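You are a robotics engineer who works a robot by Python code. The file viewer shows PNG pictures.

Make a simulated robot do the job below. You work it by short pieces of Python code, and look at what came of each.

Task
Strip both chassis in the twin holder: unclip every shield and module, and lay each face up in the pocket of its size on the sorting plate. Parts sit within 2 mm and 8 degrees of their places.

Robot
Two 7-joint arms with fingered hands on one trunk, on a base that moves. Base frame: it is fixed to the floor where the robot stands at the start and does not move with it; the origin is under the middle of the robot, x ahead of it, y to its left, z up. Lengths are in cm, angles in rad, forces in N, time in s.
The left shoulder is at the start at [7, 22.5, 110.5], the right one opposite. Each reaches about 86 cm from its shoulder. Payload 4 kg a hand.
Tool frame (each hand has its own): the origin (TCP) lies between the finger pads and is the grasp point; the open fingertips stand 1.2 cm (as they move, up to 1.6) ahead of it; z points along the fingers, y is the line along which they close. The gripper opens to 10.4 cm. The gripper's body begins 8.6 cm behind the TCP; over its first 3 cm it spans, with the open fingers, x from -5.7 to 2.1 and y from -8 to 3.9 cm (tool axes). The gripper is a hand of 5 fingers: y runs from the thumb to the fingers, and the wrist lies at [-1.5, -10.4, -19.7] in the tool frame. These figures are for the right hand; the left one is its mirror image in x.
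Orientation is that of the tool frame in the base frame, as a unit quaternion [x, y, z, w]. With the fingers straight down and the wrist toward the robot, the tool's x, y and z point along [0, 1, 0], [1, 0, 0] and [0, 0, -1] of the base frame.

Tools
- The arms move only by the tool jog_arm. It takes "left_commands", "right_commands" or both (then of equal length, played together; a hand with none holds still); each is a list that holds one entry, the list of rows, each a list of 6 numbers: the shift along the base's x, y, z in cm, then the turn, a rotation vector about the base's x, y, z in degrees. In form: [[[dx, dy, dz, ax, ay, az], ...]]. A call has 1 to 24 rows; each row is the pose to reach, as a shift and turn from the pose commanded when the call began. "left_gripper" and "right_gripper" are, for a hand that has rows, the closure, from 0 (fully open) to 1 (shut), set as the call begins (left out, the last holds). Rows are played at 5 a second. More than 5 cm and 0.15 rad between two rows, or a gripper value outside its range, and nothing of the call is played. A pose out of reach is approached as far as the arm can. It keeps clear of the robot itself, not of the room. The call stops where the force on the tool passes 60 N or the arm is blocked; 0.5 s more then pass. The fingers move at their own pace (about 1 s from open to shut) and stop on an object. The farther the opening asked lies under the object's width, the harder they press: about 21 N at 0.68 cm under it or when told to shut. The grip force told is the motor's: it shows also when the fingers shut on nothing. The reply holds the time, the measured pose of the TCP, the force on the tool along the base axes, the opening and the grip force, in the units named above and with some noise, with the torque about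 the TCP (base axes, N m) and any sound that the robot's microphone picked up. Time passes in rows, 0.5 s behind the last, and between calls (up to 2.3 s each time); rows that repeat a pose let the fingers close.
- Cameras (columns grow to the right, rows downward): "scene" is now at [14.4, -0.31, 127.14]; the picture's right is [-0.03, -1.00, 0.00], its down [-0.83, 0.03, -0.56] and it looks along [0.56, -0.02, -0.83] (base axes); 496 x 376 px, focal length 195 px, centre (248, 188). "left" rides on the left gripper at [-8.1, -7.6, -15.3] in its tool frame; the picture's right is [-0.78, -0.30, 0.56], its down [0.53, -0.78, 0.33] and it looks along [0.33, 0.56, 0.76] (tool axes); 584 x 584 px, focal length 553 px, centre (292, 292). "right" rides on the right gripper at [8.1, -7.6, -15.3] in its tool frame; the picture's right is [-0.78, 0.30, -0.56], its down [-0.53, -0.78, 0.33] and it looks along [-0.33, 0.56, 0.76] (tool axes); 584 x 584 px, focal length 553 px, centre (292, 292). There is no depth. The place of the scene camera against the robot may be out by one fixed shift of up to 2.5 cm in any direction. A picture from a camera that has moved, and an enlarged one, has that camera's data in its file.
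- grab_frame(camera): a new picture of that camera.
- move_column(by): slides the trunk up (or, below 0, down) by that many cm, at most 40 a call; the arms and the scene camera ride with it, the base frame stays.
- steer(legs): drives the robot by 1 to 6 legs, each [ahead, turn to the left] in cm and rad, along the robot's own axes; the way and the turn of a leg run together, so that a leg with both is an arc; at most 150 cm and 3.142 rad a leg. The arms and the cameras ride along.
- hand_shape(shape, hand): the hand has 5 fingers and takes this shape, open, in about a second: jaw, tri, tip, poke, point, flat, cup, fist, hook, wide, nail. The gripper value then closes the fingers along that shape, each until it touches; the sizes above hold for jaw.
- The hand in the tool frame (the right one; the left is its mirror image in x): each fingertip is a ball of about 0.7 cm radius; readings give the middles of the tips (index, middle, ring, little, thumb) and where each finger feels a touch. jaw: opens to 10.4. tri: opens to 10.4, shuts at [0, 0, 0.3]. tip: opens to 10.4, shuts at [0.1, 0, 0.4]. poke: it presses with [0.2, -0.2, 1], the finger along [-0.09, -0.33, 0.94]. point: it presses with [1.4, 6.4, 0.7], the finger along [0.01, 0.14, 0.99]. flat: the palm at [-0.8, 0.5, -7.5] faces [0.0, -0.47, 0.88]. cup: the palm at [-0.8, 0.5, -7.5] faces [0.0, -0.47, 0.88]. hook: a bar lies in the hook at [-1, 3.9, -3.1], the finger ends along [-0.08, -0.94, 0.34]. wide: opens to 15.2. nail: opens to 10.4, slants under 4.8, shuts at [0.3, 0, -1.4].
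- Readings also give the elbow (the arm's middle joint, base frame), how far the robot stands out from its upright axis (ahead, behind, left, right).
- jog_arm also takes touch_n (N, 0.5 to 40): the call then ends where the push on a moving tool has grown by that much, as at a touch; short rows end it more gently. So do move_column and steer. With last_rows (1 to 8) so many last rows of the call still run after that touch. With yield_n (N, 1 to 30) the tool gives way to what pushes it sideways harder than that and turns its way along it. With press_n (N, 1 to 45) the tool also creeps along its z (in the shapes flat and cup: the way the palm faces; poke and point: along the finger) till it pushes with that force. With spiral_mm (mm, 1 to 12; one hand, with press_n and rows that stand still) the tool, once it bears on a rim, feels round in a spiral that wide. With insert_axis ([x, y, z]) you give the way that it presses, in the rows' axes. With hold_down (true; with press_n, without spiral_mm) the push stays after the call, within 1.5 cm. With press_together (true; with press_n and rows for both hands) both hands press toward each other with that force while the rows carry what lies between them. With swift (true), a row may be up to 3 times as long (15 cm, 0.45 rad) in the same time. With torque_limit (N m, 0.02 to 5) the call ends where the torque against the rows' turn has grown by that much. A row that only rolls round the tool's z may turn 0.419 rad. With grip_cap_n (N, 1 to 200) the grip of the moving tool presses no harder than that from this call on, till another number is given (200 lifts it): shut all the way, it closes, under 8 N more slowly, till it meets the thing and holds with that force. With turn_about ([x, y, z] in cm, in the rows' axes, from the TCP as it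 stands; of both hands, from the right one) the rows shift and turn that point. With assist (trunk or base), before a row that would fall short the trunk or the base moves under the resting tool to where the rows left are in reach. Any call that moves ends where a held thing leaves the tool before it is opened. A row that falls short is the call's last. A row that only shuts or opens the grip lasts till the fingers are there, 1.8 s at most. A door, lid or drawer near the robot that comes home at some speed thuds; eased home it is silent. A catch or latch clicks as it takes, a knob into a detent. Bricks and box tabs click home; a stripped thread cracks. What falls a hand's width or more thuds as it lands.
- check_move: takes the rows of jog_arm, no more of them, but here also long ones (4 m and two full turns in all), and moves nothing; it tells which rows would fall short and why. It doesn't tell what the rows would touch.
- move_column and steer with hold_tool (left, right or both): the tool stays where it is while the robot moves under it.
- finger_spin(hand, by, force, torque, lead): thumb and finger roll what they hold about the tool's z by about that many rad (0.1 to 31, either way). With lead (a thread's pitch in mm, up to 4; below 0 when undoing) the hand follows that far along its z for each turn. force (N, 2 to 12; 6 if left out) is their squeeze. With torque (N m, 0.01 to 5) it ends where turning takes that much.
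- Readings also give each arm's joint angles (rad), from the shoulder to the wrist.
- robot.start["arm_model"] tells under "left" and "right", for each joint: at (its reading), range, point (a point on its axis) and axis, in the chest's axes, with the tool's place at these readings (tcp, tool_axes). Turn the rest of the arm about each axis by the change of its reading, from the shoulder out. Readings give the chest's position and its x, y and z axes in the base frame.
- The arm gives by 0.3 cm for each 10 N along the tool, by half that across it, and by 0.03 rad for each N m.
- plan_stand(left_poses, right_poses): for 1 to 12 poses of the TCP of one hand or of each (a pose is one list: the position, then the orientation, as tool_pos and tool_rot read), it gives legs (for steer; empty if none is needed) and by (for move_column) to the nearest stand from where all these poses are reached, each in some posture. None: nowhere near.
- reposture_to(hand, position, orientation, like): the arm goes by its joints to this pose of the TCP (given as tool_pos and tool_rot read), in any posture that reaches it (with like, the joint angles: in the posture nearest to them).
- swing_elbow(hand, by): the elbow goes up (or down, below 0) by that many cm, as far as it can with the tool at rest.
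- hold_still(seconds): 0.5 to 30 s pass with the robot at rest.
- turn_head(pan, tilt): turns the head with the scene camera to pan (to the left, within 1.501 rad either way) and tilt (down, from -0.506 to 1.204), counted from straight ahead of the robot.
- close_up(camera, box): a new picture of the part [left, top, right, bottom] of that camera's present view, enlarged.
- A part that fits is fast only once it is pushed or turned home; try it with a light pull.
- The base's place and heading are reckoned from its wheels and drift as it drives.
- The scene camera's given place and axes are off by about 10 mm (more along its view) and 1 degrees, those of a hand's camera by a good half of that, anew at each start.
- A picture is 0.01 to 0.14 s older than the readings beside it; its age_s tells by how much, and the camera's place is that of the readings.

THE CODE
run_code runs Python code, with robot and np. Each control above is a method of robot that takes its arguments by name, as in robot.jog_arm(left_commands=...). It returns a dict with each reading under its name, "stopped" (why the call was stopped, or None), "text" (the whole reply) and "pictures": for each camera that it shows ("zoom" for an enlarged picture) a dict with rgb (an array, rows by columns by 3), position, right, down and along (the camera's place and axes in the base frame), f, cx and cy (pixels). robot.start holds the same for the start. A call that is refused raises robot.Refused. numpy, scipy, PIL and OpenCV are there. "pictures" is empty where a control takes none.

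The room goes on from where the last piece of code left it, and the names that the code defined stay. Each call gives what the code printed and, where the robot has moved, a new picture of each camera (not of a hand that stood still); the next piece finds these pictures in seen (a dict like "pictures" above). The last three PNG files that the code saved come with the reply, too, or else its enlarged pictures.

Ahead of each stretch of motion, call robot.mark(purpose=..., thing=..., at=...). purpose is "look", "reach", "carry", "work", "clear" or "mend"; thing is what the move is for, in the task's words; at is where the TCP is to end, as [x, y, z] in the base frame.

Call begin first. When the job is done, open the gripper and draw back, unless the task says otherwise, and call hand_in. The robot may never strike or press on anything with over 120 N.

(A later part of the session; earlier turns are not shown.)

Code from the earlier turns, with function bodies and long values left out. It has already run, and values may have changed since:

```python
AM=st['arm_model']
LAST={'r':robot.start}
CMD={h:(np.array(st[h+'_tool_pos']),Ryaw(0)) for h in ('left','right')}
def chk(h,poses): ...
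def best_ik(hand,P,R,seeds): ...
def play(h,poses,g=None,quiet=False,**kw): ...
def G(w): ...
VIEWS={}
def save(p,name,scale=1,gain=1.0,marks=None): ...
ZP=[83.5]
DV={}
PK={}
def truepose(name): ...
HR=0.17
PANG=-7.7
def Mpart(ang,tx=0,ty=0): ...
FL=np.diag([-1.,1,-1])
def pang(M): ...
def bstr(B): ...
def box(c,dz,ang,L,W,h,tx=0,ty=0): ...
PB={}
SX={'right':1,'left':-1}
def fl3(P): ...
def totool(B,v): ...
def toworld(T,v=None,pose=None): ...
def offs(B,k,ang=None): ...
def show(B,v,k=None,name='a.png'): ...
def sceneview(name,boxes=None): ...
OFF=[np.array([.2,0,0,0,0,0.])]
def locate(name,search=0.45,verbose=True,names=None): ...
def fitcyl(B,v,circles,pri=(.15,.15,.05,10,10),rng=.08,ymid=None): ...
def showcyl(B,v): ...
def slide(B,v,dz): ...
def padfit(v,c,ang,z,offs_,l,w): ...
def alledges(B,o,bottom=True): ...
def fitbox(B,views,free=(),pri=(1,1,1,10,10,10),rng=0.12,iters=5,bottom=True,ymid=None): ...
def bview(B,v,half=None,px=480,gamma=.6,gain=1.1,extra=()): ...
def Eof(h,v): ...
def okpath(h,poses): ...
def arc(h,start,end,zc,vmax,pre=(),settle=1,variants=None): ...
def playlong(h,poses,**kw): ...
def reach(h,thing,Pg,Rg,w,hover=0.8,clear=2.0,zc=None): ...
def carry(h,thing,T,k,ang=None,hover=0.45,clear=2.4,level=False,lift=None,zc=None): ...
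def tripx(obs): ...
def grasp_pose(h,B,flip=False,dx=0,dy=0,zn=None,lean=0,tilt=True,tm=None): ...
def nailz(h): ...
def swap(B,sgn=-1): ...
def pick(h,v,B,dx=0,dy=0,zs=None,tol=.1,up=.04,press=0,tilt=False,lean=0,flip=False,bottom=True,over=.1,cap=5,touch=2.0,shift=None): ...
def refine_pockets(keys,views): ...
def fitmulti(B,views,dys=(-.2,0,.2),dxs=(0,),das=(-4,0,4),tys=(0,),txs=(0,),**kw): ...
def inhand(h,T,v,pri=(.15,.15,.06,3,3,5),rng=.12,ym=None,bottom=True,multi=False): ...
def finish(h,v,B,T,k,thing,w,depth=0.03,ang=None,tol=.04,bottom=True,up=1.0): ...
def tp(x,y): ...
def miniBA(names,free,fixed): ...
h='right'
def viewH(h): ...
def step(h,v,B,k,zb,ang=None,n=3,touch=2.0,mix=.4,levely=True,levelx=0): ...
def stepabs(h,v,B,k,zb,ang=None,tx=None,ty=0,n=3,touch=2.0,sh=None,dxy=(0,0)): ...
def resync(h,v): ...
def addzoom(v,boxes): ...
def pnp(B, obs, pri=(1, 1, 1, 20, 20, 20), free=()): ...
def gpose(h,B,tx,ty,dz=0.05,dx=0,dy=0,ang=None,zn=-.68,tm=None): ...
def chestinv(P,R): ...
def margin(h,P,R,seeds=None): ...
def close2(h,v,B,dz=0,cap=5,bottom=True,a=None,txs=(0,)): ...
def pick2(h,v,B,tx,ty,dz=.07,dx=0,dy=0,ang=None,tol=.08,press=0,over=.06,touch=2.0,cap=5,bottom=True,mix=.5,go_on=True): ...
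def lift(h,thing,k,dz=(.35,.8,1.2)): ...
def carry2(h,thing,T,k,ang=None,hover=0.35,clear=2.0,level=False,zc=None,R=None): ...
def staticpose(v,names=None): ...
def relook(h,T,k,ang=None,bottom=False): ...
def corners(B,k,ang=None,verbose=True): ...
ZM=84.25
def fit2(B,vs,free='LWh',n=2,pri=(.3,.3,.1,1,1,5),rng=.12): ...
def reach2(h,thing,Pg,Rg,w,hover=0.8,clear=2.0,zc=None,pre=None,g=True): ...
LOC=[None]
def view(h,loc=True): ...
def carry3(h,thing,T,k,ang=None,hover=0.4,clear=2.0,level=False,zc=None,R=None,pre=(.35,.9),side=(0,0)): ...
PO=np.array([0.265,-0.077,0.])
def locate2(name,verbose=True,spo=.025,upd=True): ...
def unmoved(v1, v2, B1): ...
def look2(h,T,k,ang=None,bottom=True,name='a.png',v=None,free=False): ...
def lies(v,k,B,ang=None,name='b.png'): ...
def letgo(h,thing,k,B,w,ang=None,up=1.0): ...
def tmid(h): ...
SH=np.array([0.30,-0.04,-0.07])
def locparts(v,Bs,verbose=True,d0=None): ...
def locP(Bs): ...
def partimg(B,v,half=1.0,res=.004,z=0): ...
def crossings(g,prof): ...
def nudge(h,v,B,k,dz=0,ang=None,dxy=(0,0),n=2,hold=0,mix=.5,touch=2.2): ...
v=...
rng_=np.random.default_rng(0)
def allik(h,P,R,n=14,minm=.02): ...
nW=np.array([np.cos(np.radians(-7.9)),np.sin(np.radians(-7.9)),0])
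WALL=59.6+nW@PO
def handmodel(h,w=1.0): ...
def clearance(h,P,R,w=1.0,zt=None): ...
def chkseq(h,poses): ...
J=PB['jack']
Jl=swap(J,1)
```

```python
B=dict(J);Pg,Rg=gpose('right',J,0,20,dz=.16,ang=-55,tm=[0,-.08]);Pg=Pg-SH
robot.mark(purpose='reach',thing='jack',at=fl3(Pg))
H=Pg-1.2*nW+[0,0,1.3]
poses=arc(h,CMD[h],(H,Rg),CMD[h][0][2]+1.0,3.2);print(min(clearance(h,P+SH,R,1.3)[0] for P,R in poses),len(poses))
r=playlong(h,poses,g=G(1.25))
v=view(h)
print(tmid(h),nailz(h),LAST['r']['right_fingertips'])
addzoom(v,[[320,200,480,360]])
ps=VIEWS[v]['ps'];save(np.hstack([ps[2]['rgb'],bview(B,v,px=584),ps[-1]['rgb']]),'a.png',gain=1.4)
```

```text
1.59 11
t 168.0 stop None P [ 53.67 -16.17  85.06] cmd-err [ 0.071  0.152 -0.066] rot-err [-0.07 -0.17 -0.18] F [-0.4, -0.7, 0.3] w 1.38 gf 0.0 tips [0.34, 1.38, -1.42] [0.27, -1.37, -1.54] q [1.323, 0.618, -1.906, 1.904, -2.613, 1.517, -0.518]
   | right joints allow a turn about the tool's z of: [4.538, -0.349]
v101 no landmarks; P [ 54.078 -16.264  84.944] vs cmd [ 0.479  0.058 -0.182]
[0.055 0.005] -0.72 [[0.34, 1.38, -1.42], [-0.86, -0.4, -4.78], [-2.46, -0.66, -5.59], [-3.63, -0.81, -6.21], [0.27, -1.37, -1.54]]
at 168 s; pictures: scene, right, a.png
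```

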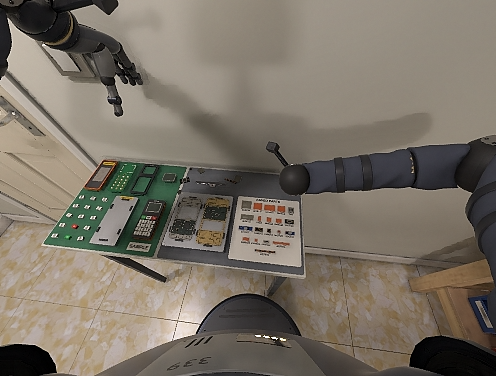

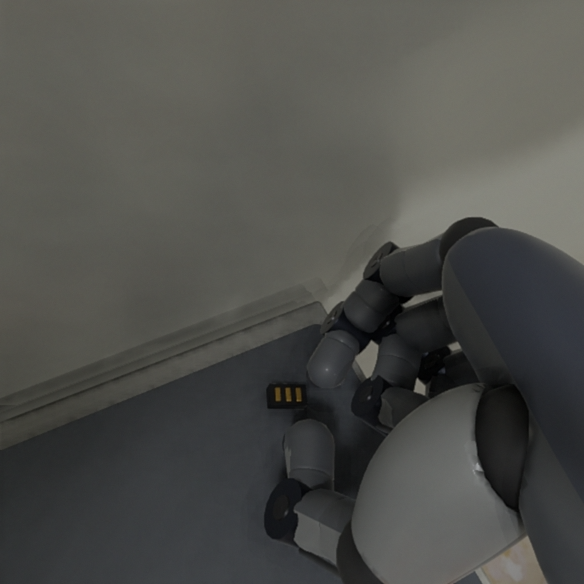

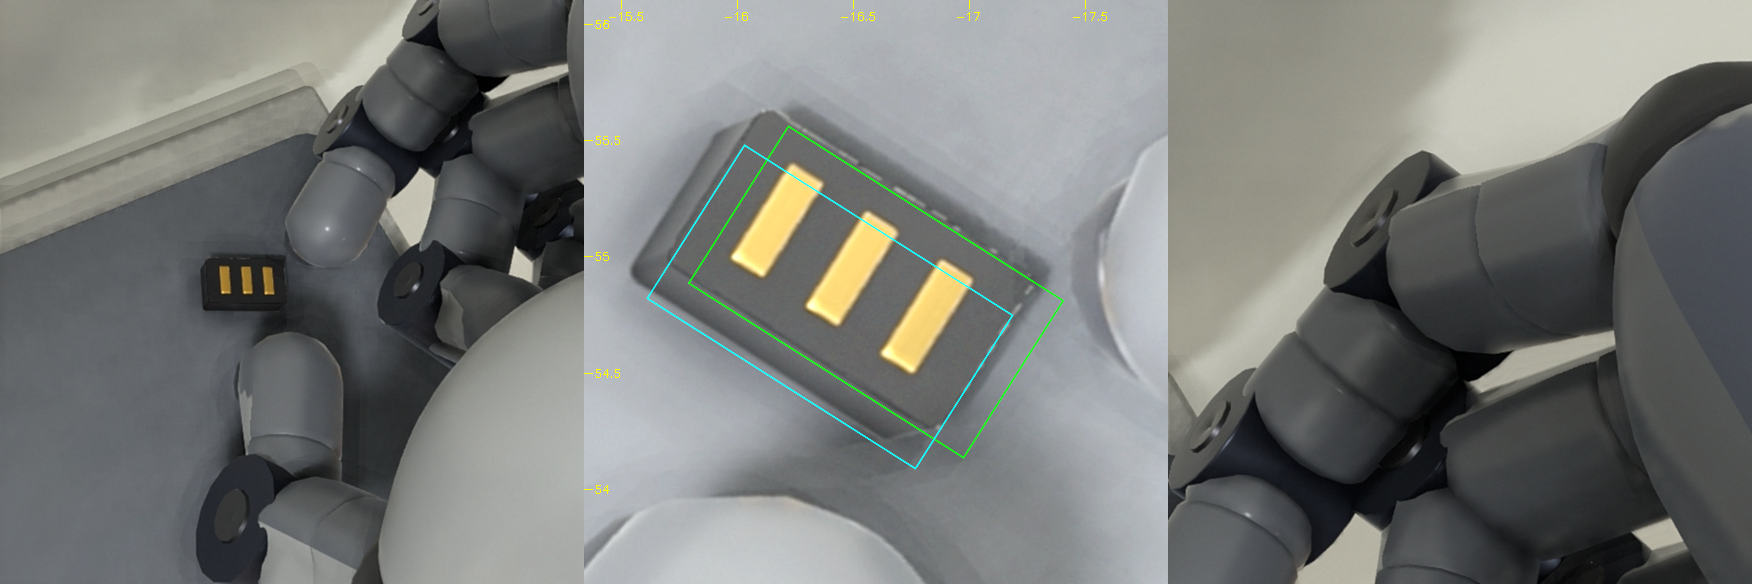

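```python
Jf=fitbox(J,[v],pri=(.3,.3,.005,.1,.1,2),rng=.15);Jf=fitbox(Jf,[v],pri=(.3,.3,.005,.1,.1,2),rng=.04);print(bstr(Jf))
for Bx,vv in ((Jf,v),(J,'v100'),(J,'v69')):
    g,im=partimg(Bx,vv,half=.75,z=.01);gr=im.astype(float)@[1,.3,-1]
    print(crossings(g,gr[np.abs(g[::-1])<.15].mean(0)),crossings(g,gr[::-1][:,np.abs(g)<.04].mean(1)))
J['feat']=[(x,0,.165,.48,.012) for x in (-.375,0,.375)];J['featvec']=[1,.3,-1]
J2=fitbox(dict(J,nobox=True),['v69','v86','v100'],pri=(.1,.1,.05,.1,.1,3),rng=.06);print(bstr(J2))
```

```text
c [ 54.894 -16.583  84.685] (top-plate -0.035) ang -32.67 tilt [0.1 0. ] L 1.400 W 0.800 h 0.450 q 0.66 n 87 sdz 0.005
[-0.575 -0.415 -0.192 -0.032  0.192  0.35 ] [-0.246  0.235  0.627  0.649]
[-0.464 -0.306 -0.079  0.079  0.306  0.463] [-0.237  0.244]
[-0.468 -0.307 -0.083  0.078  0.302  0.463] [-0.243  0.247]
c [ 54.855 -16.592  84.675] (top-plate -0.045) ang -32.80 tilt [ 0. -0.] L 1.400 W 0.800 h 0.450 q 0.95 n 252 sdz 0.003
at 168 s; pictures: none, as the robot has not moved
```

```python
J['feat']=[(x,0,.16,.485,.012) for x in (-.385,0,.385)];J['nobox']=True
J=fitbox(J,['v69','v86','v100'],pri=(.1,.1,.01,.1,.1,3),rng=.06);print(bstr(J));PB['jack']=J
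locparts(v,[J]);E=Eof(h,v);LOC[0]=locP([J])
Pgt,Rg=gpose('right',J,0,20,dz=.17,ang=-55,tm=[0.05,-.03]);Pg=Pgt-(.5*E+.5*SH)
P0=CMD[h][0]
poses=[(np.r_[P0[:2]+(Pg-P0)[:2]*f,z],Rg) for f,z in ((.35,P0[2]-.1),(.75,P0[2]-.3),(1,Pg[2]+.7),(1,Pg[2]+.35),(1,Pg[2]+.12),(1,Pg[2]))]
r=play(h,poses,touch_n=2.2)
if r['stopped']:print('stopped');
v=view(h);Pv,Rv=truepose(v);print('vs goal',Pv-Pgt,totool(J,v)['c'])
ps=VIEWS[v]['ps'];save(np.hstack([ps[2]['rgb'],ps[1]['rgb'],bview(J,v,px=584)]),'a.png',gain=1.4)
```

```text
c [ 54.856 -16.594  84.675] (top-plate -0.045) ang -32.66 tilt [0. 0.] L 1.400 W 0.800 h 0.450 q 0.94 n 252 sdz 0.003
v101 P [ 53.972 -16.336  85.015] vs cmd [ 0.373 -0.014 -0.111] dv [ 0.131 -0.171  0.071] [(1.0, array([-0., -0.,  0.]))]
t 169.4 stop None P [ 54.65 -16.47  83.7 ] cmd-err [-0.039  0.015 -0.129] rot-err [-0.06 -0.19 -0.15] F [-0.1, -0.6, -0.8] w 1.38 gf 0.0 tips [0.34, 1.38, -1.42] [0.27, -1.37, -1.54] q [1.307, 0.606, -1.911, 1.847, -2.625, 1.475, -0.531]
   | right joints allow a turn about the tool's z of: [5.061, -0.349]
v102 P [ 54.997 -16.609  83.752] vs cmd [ 0.308 -0.124 -0.076] dv [ 0.146 -0.101  0.045] [(1.0, array([0.001, 0.001, 0.   ]))]
vs goal [-0.028 -0.097  0.014] [ 0.214 -0.088 -0.904]
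at 169 s; pictures: scene, right, a.png
```

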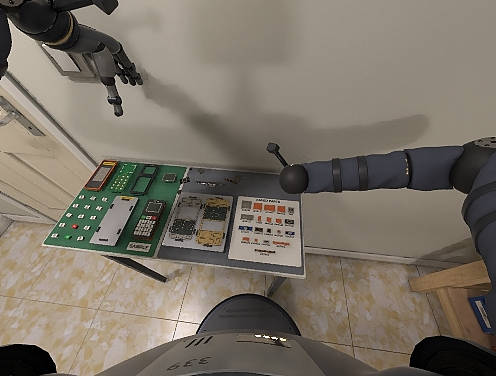

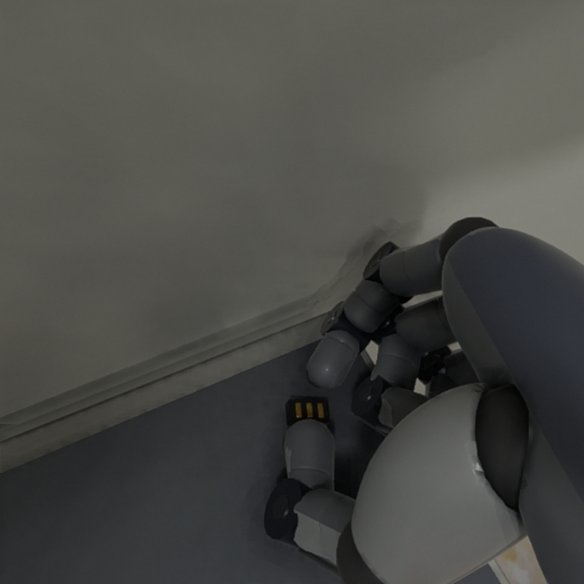

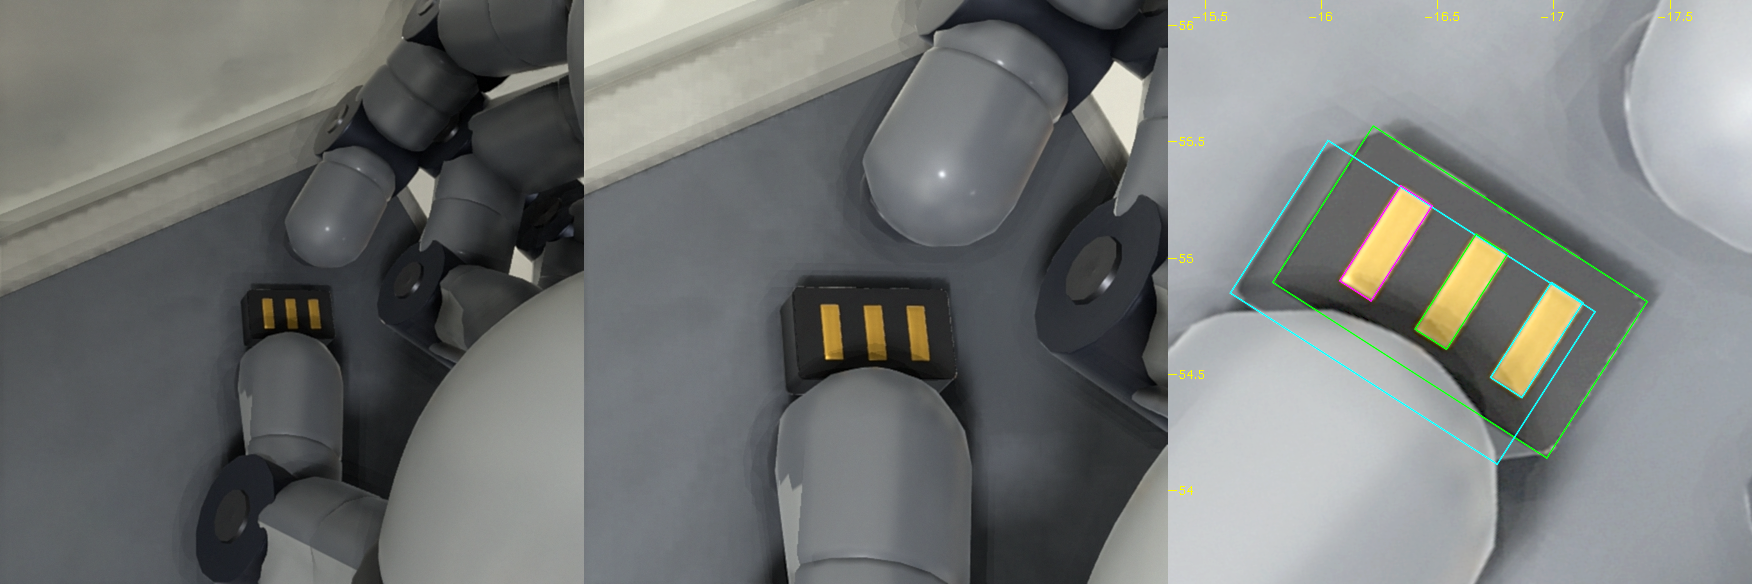

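```python
P,R=CMD[h];play(h,[(P,R)]*4,g=1.0,grip_cap_n=5)
LOC[0]=lambda n:(DV.__setitem__(n,OFF[0].copy()),DV[n].__setitem__(slice(0,3),DV[n][:3]+.7*(CMD[VIEWS[n]['h']][0]+SH-truepose(n)[0])))
LOCN=LOC[0]
v=view(h)
B=fitmulti(J,[v],dys=(-.15,0,.15),dxs=(-.15,0,.15),das=(0,-8,-16,-22),pri=(.3,.3,.04,4,4,8),rng=.08);print(bstr(B));T=totool(B,v);print(T['c'])
ps=VIEWS[v]['ps'];save(np.hstack([ps[1]['rgb'],bview(B,v,px=584)]),'a.png',gain=1.4)
```

```text
t 171.1 stop None P [ 54.65 -16.47  83.72] cmd-err [-0.039  0.015 -0.109] rot-err [-0.19 -0.23 -0.06] F [0.1, -0.3, 0.4] w 0.33 gf 4.8 tips [0.41, 0.64, -1.4] [0.2, -1.18, -1.71] q [1.307, 0.606, -1.911, 1.847, -2.625, 1.475, -0.531]
   | left_mean force: [0.03, 0.14, 0.01]
   | right_mean force: [0.03, -0.02, 0.22]
   | right_touch: [[0.01, 0.27, -0.77], -, -, -, [0.01, -0.69, -0.72]]
   | right joints allow a turn about the tool's z of: [5.061, -0.349]
c [ 54.807 -16.344  84.675] (top-plate -0.045) ang -48.62 tilt [-0.2  0.4] L 1.400 W 0.800 h 0.450 q 1.00 n 35 sdz 0.040
[ 0.26  -0.285 -0.89 ]
at 171 s; pictures: scene, right, a.png
```

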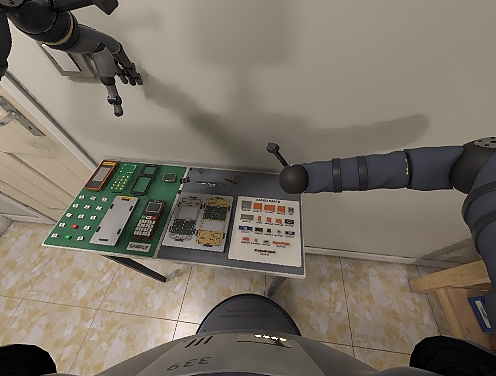

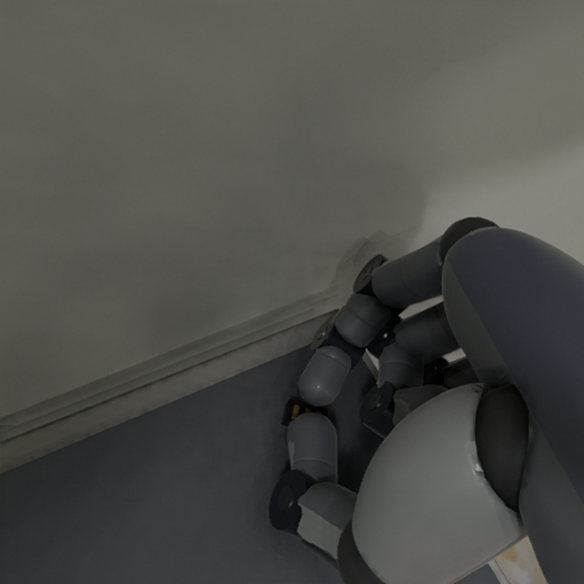

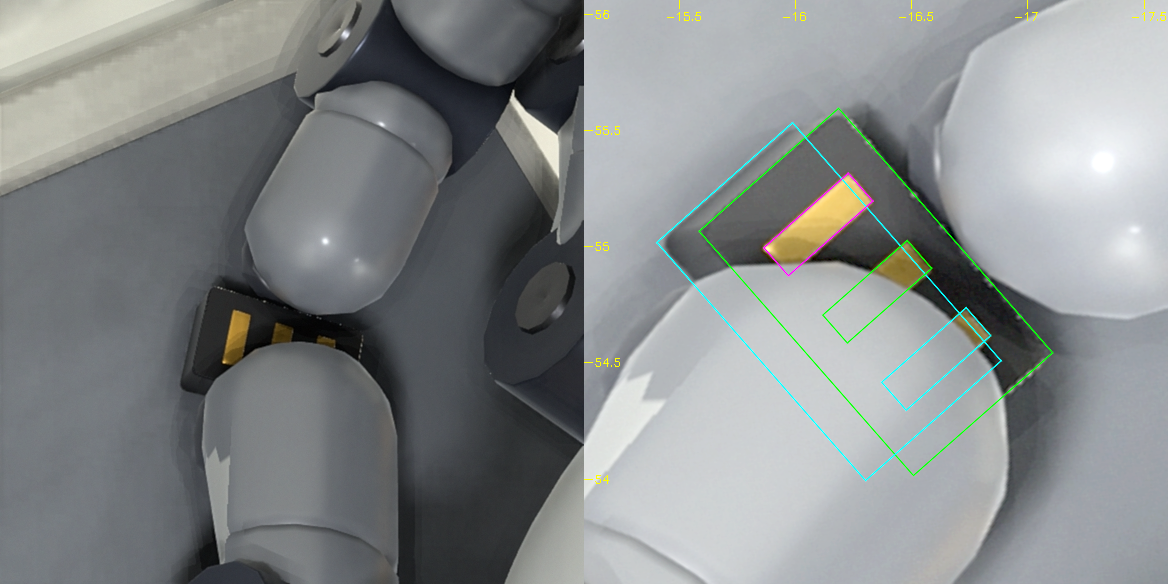

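```python
LOC[0]=locate2;AJ=PANG-90
refine_pockets(['jack'],['v64','v65','v66','v67','v68','v69'])
r=carry3(h,'jack',T,'jack',ang=AJ,hover=.45,level=True,side=(-.35,.1),clear=2.2)
v=view(h)
B=fitmulti(toworld(T,v),[v],dys=(-.1,0,.1),dxs=(-.1,0,.1),das=(0,-6),tys=(0,10,20),pri=(.15,.15,.05,5,6,6),rng=.07);print(bstr(B));print(totool(B,v)['c'])
offs(B,'jack',AJ);corners(B,'jack',AJ);show(B,v,'jack')
```

```text
jack none
t 174.0 stop None P [40.11 -5.16 84.9 ] cmd-err [ 0.    -0.022 -0.037] rot-err [ 0.13 -0.02 -0.16] F [-0.3, -0.3, -0.3] w 0.29 gf 5.4 tips [0.41, 0.64, -1.4] [0.29, -1.2, -1.58] q [1.354, 0.021, -1.979, 1.705, -1.826, 1.929, 0.578]
   | right_touch: [[-0.04, 0.13, -0.79], -, -, -, [-0.12, -0.59, -0.72]]
   | right joints allow a turn about the tool's z of: [3.316, -1.92]
v104 n 16 0 med 0.0012 P [40.445 -5.287 84.926] yaw -104.40 vs cmd [ 0.335 -0.149 -0.011] [-0.07  0.07 -0.15] dv [ 0.319 -0.163  0.045] po [ 0.265 -0.077]
c [40.481 -5.077 85.853] (top-plate 1.132) ang -101.23 tilt [ 1.4 -1.9] L 1.400 W 0.800 h 0.450 q 1.00 n 28 sdz 0.049
[ 0.294 -0.202 -0.881]
   off pocket [ 0.034 -0.205] turn -3.53 bottom over rim 0.513
   corners (-1+1) 0.005 -0.201 z0.500 | (-1-1) -0.044 0.283 z0.480 | (+1+1) 0.078 -0.114 z0.545 | (+1-1) 0.128 0.196 z0.526 worst -0.201
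at 174 s; pictures: scene, right, a.png
```

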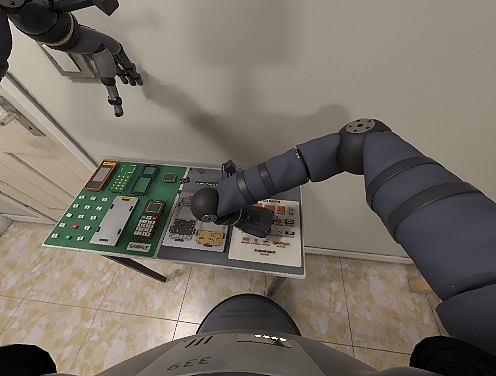

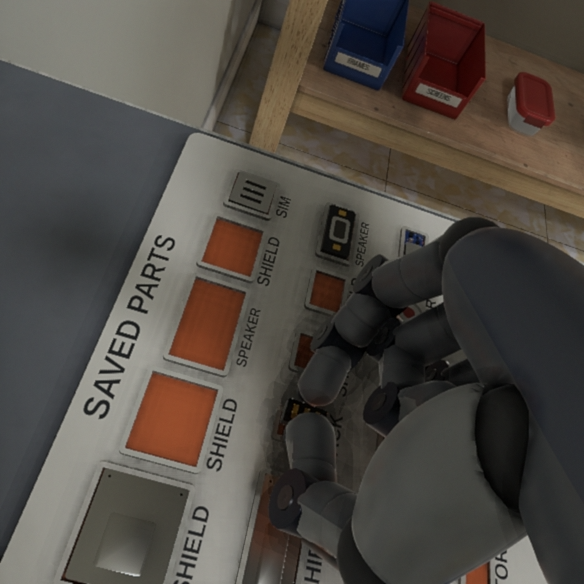

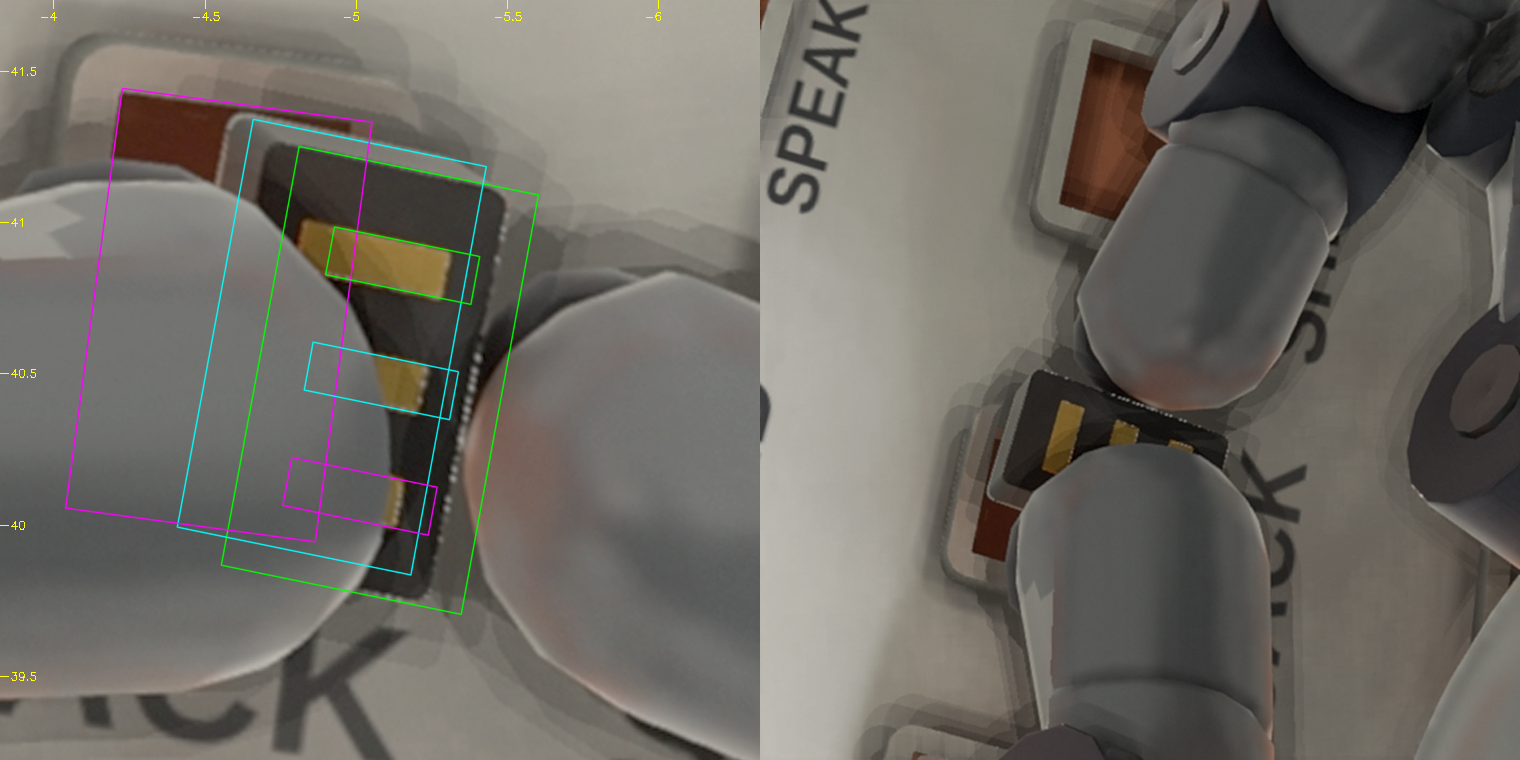

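```python
B0=dict(B);B0['c']=B['c']-.12*B['M'][:,1];B0['nobox']=False
B=fitmulti(B0,[v],dys=(-.03,.03),dxs=(0,),das=(-2,2),tys=(-5,0,5),txs=(-4,0,4),pri=(.15,.15,.05,6,6,6),rng=.05);print(bstr(B),np.degrees(B['sd'][3:6]).round(1),B['sd'][:3].round(3));T=totool(B,v);print(T['c'])
offs(B,'jack',AJ);corners(B,'jack',AJ);show(B,v,'jack')
refine_pockets(['jack'],['v%d'%i for i in range(20,70)])
addzoom(v,[[210,160,310,260],[300,190,400,290],[380,200,450,270]])
save(np.hstack([p['rgb'] for p in VIEWS[v]['ps'][-3:]]),'b.png',gain=1.5)
```

```text
c [40.502 -4.974 85.843] (top-plate 1.123) ang -101.65 tilt [2.4 0. ] L 1.400 W 0.800 h 0.450 q 0.97 n 70 sdz 0.046 [1.7 0.7 0.5] [0.012 0.019 0.046]
[ 0.287 -0.306 -0.875]
   off pocket [ 0.068 -0.113] turn -3.95 bottom over rim 0.504
   corners (-1+1) -0.014 -0.110 z0.521 | (-1-1) -0.069 0.192 z0.487 | (+1+1) 0.097 -0.014 z0.520 | (+1-1) 0.152 0.096 z0.487 worst -0.110
jack      14 shift [ 0.001 -0.002] sd [0.003 0.004] [-7.749  0.877  1.476]
at 174 s; pictures: a.png, b.png
```

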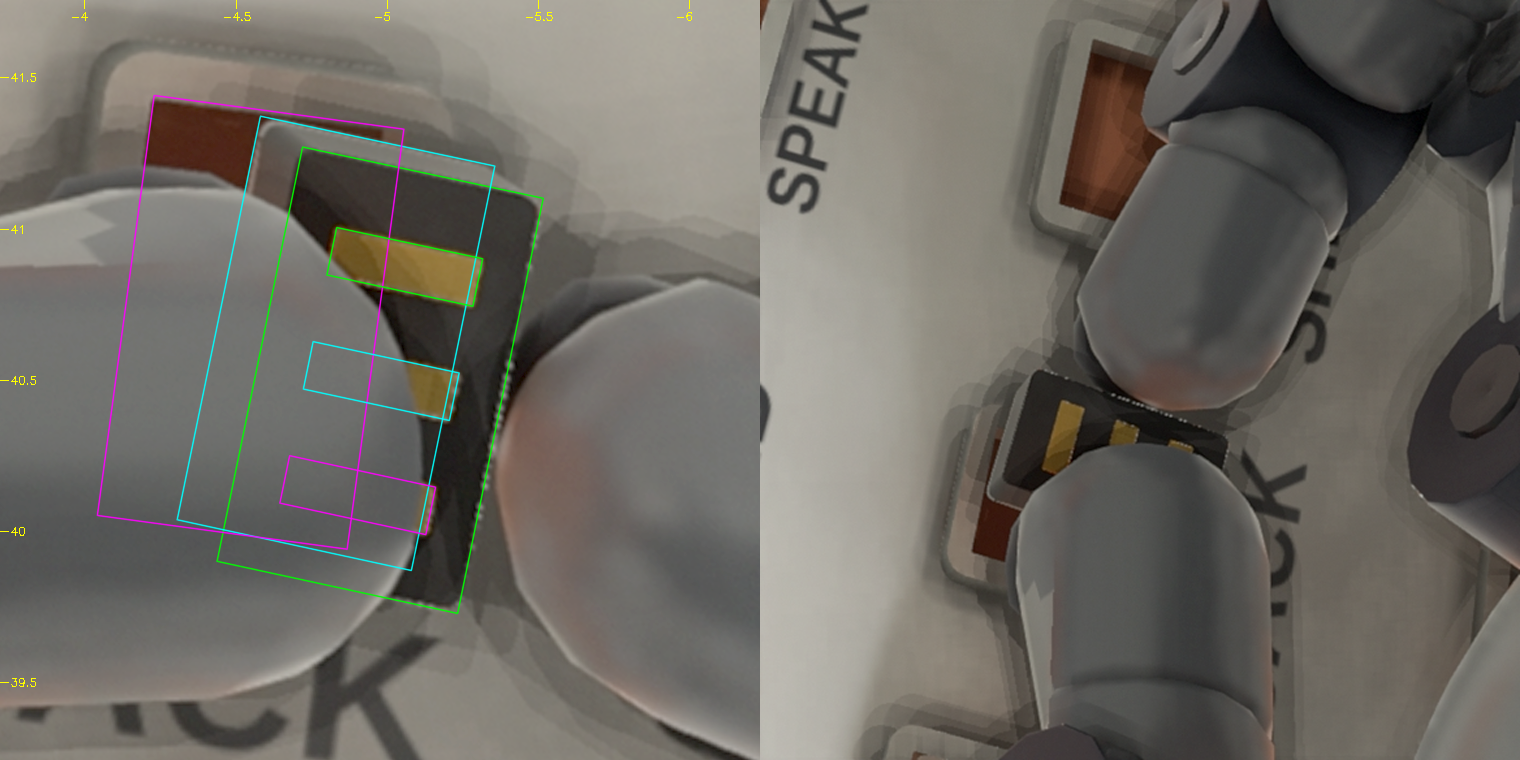

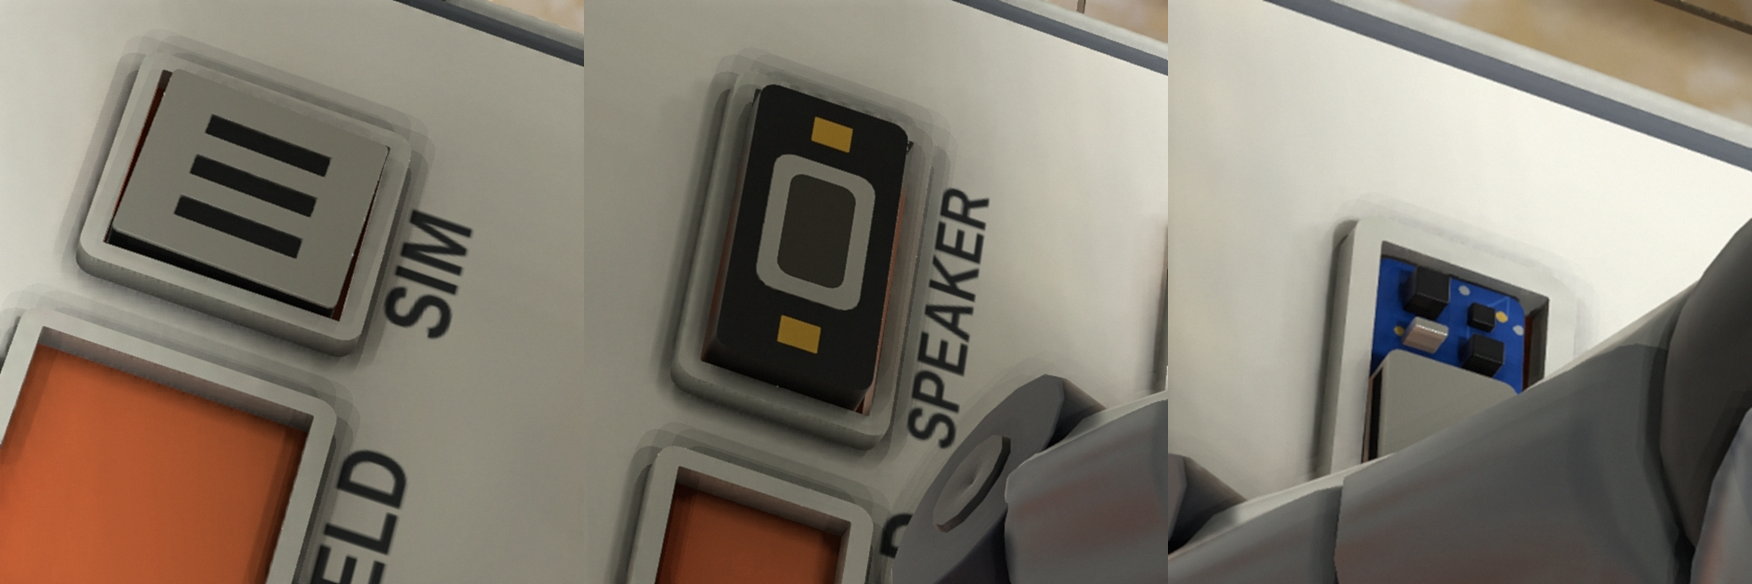

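```python
SH=np.array([0.31,-0.07,-0.05])
r=nudge(h,v,B,'jack',dz=-.38,ang=AJ,hold=1)
v0=v;B0=B;v,B,T,w=look2(h,T,'jack',AJ);print(unmoved(v0,v,B0))
```

```text
off pocket [ 0.067 -0.112] turn -3.95 bottom over rim 0.504
t 174.9 stop None P [40.11 -5.17 84.42] cmd-err [ 0.034 -0.102 -0.137] rot-err [ 0.14  0.08 -0.01] F [-0.5, -0.2, 0.0] w 0.25 gf 4.3 tips [0.41, 0.64, -1.4] [0.29, -1.2, -1.58] q [1.398, -0.003, -2.053, 1.723, -1.822, 1.861, 0.552]
   | right_touch: [[0.08, 0.08, -0.72], -, -, -, [-0.15, -0.63, -0.64]]
   | right joints allow a turn about the tool's z of: [3.316, -1.92]
v105 n 17 0 med 0.0014 P [40.408 -5.165 84.48 ] yaw -100.28 vs cmd [ 0.332 -0.096 -0.077] [-0.07  0.16  0.02] dv [ 0.152 -0.107  0.023] po [ 0.265 -0.077]
c [40.446 -4.848 85.397] (top-plate 0.677) ang -97.69 tilt [ 2.4 -0. ] L 1.400 W 0.800 h 0.450 q 0.97 n 70 sdz 0.005
   off pocket [0.012 0.014] turn 0.01 bottom over rim 0.057
   corners (-1+1) 0.030 0.056 z0.074 | (-1-1) 0.030 0.024 z0.040 | (+1+1) 0.050 0.056 z0.075 | (+1-1) 0.050 0.025 z0.041 worst 0.024
   in tool [ 0.289 -0.308 -0.874]
[(-1, 0, 0.99), (0, 1, 0.98), (-2, 6, 0.99), (0, 0, 0.99)]
at 175 s; pictures: scene, right, a.png
```

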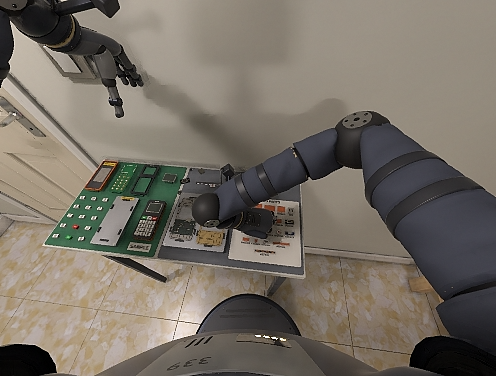

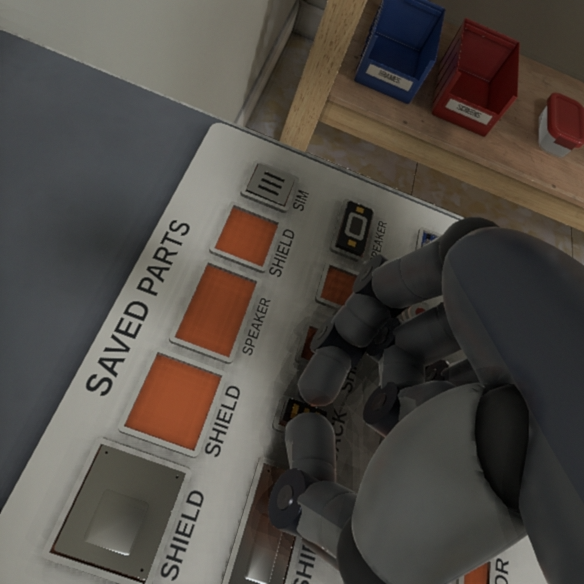

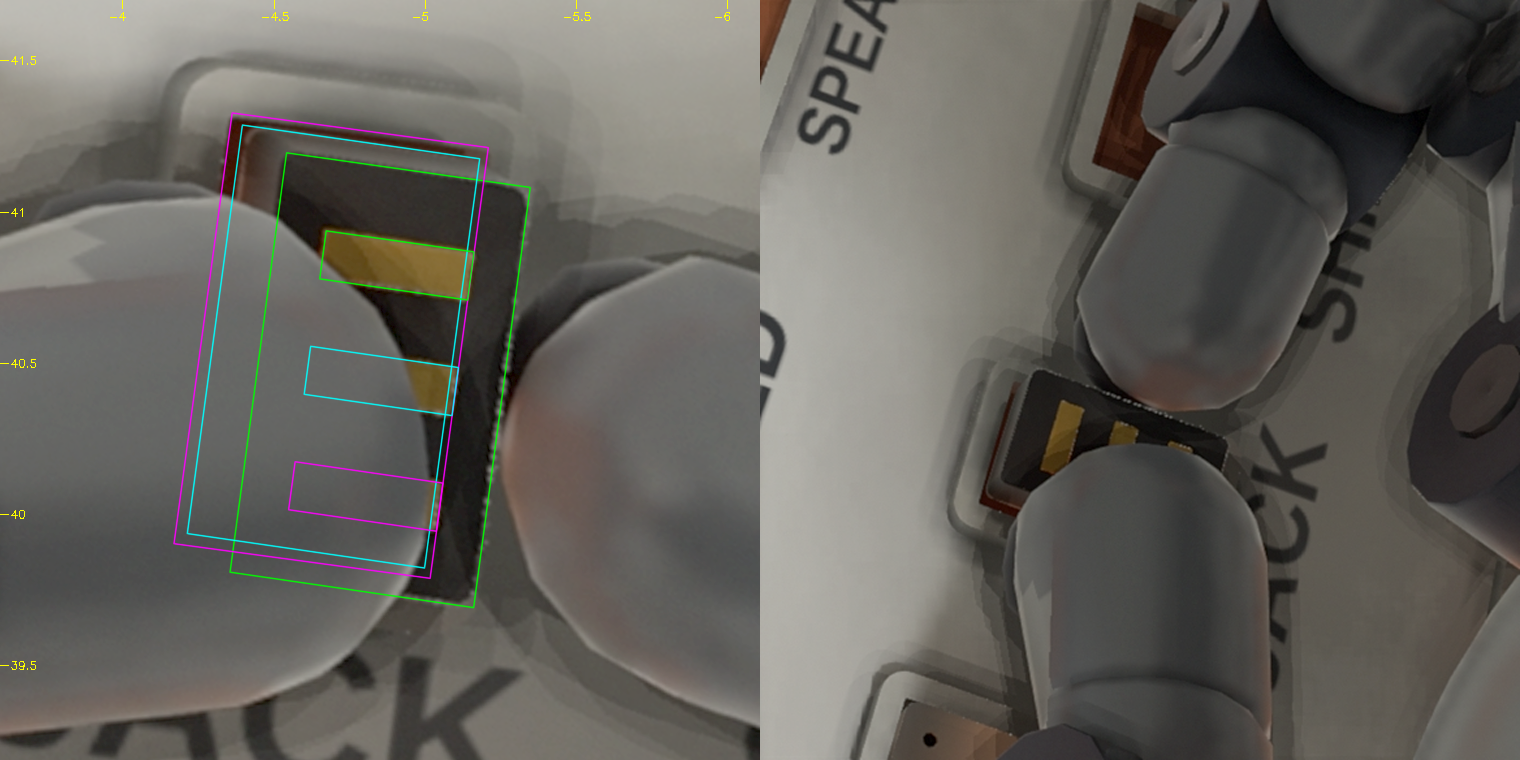

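```python
r=nudge(h,v,B,'jack',dz=-.13,ang=AJ)
v0=v;B0=B;v,B,T,w=look2(h,T,'jack',AJ);print(unmoved(v0,v,B0))
if w>0.008 and B['q']>.85 and not r['stopped']: v=letgo(h,'jack','jack',B,0.85,AJ)
```

```text
off pocket [0.012 0.014] turn 0.01 bottom over rim 0.057
t 175.5 stop None P [40.09 -4.99 84.29] cmd-err [ 0.016  0.106 -0.137] rot-err [ 0.05 -0.04 -0.27] F [-1.0, 0.4, -0.1] w 0.25 gf 5.1 tips [0.41, 0.64, -1.4] [0.29, -1.2, -1.58] q [1.396, -0.003, -2.053, 1.721, -1.822, 1.859, 0.55]
   | right_touch: [[0.02, 0.2, -0.79], -, -, -, [-0.12, -0.58, -0.66]]
   | right joints allow a turn about the tool's z of: [3.316, -1.92]
v106 n 18 0 med 0.0012 P [40.443 -5.18  84.393] yaw -100.34 vs cmd [ 0.368 -0.084 -0.034] [-0.09  0.16 -0.03] dv [ 0.215 -0.15   0.003] po [ 0.265 -0.077]
c [40.477 -4.864 85.31 ] (top-plate 0.590) ang -97.98 tilt [ 2.4 -0. ] L 1.400 W 0.800 h 0.450 q 0.90 n 70 sdz 0.005
   off pocket [ 0.042 -0.002] turn -0.28 bottom over rim -0.029
   corners (-1+1) -0.000 0.041 z-0.013 | (-1-1) -0.004 0.040 z-0.047 | (+1+1) 0.080 0.048 z-0.012 | (+1-1) 0.084 0.033 z-0.046 worst -0.004
   in tool [ 0.284 -0.305 -0.876]
[(4, -1, 0.96), (1, 0, 0.99), (-1, -1, 0.99), (4, -1, 1.0)]
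at 176 s; pictures: scene, a.png
```

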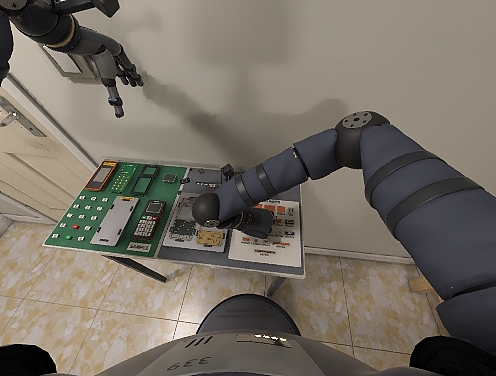

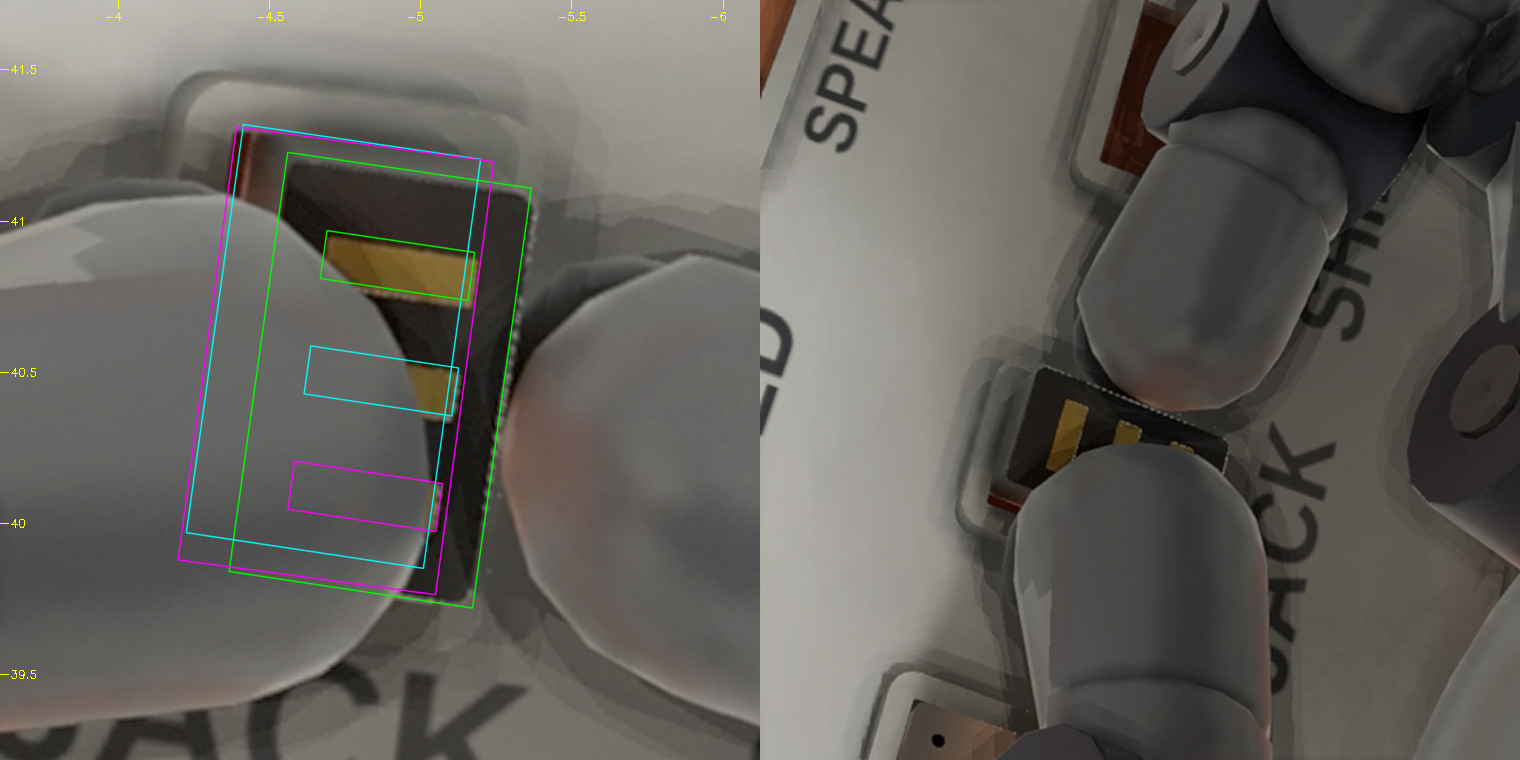

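```python
v,B,T,w=look2(h,T,'jack',AJ,v=v,free=True)
r=nudge(h,v,B,'jack',dz=0,ang=AJ,dxy=(-.005,0),mix=.7)
v0=v;B0=B;v,B,T,w=look2(h,T,'jack',AJ);print(unmoved(v0,v,B0))
if w>0.008 and B['q']>.85 and not r['stopped']: v=letgo(h,'jack','jack',B,0.85,AJ)
```

```text
c [40.459 -4.863 85.305] (top-plate 0.585) ang -98.72 tilt [3.5 2.2] L 1.400 W 0.800 h 0.450 q 0.94 n 70 sdz 0.029
   off pocket [ 0.041 -0.011] turn -1.02 bottom over rim -0.034
   corners (-1+1) 0.006 0.024 z0.018 | (-1-1) -0.008 0.057 z-0.032 | (+1+1) 0.075 0.046 z-0.036 | (+1-1) 0.089 0.036 z-0.085 worst -0.008
   in tool [ 0.266 -0.304 -0.877]
   off pocket [ 0.041 -0.011] turn -1.02 bottom over rim -0.034
t 176.1 stop None P [40.09 -4.98 84.29] cmd-err [ 0.038  0.109 -0.137] rot-err [ 0.14 -0.14 -0.45] F [-0.1, -0.2, 0.1] w 0.25 gf 5.4 tips [0.41, 0.64, -1.4] [0.29, -1.2, -1.58] q [1.398, -0.003, -2.056, 1.726, -1.827, 1.857, 0.545]
   | right_touch: [[-0.01, 0.24, -0.82], -, -, -, [-0.1, -0.6, -0.65]]
   | right joints allow a turn about the tool's z of: [3.491, -1.92]
v107 n 18 0 med 0.0015 P [40.443 -5.166 84.381] yaw -99.75 vs cmd [ 0.392 -0.077 -0.046] [-0.1   0.16 -0.46] dv [ 0.219 -0.163  0.07 ] po [ 0.265 -0.077]
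c [40.456 -4.853 85.293] (top-plate 0.573) ang -98.22 tilt [3.5 2.2] L 1.400 W 0.800 h 0.450 q 1.00 n 70 sdz 0.005
   off pocket [ 0.038 -0.001] turn -0.52 bottom over rim -0.046
   corners (-1+1) 0.007 0.040 z0.006 | (-1-1) -0.001 0.042 z-0.043 | (+1+1) 0.074 0.049 z-0.048 | (+1-1) 0.082 0.032 z-0.097 worst -0.001
   in tool [ 0.266 -0.3   -0.877]
[(0, -1, 0.99), (0, 0, 0.99), (0, -1, 0.99), (0, -2, 0.99)]
at 176 s; pictures: scene, a.png
```

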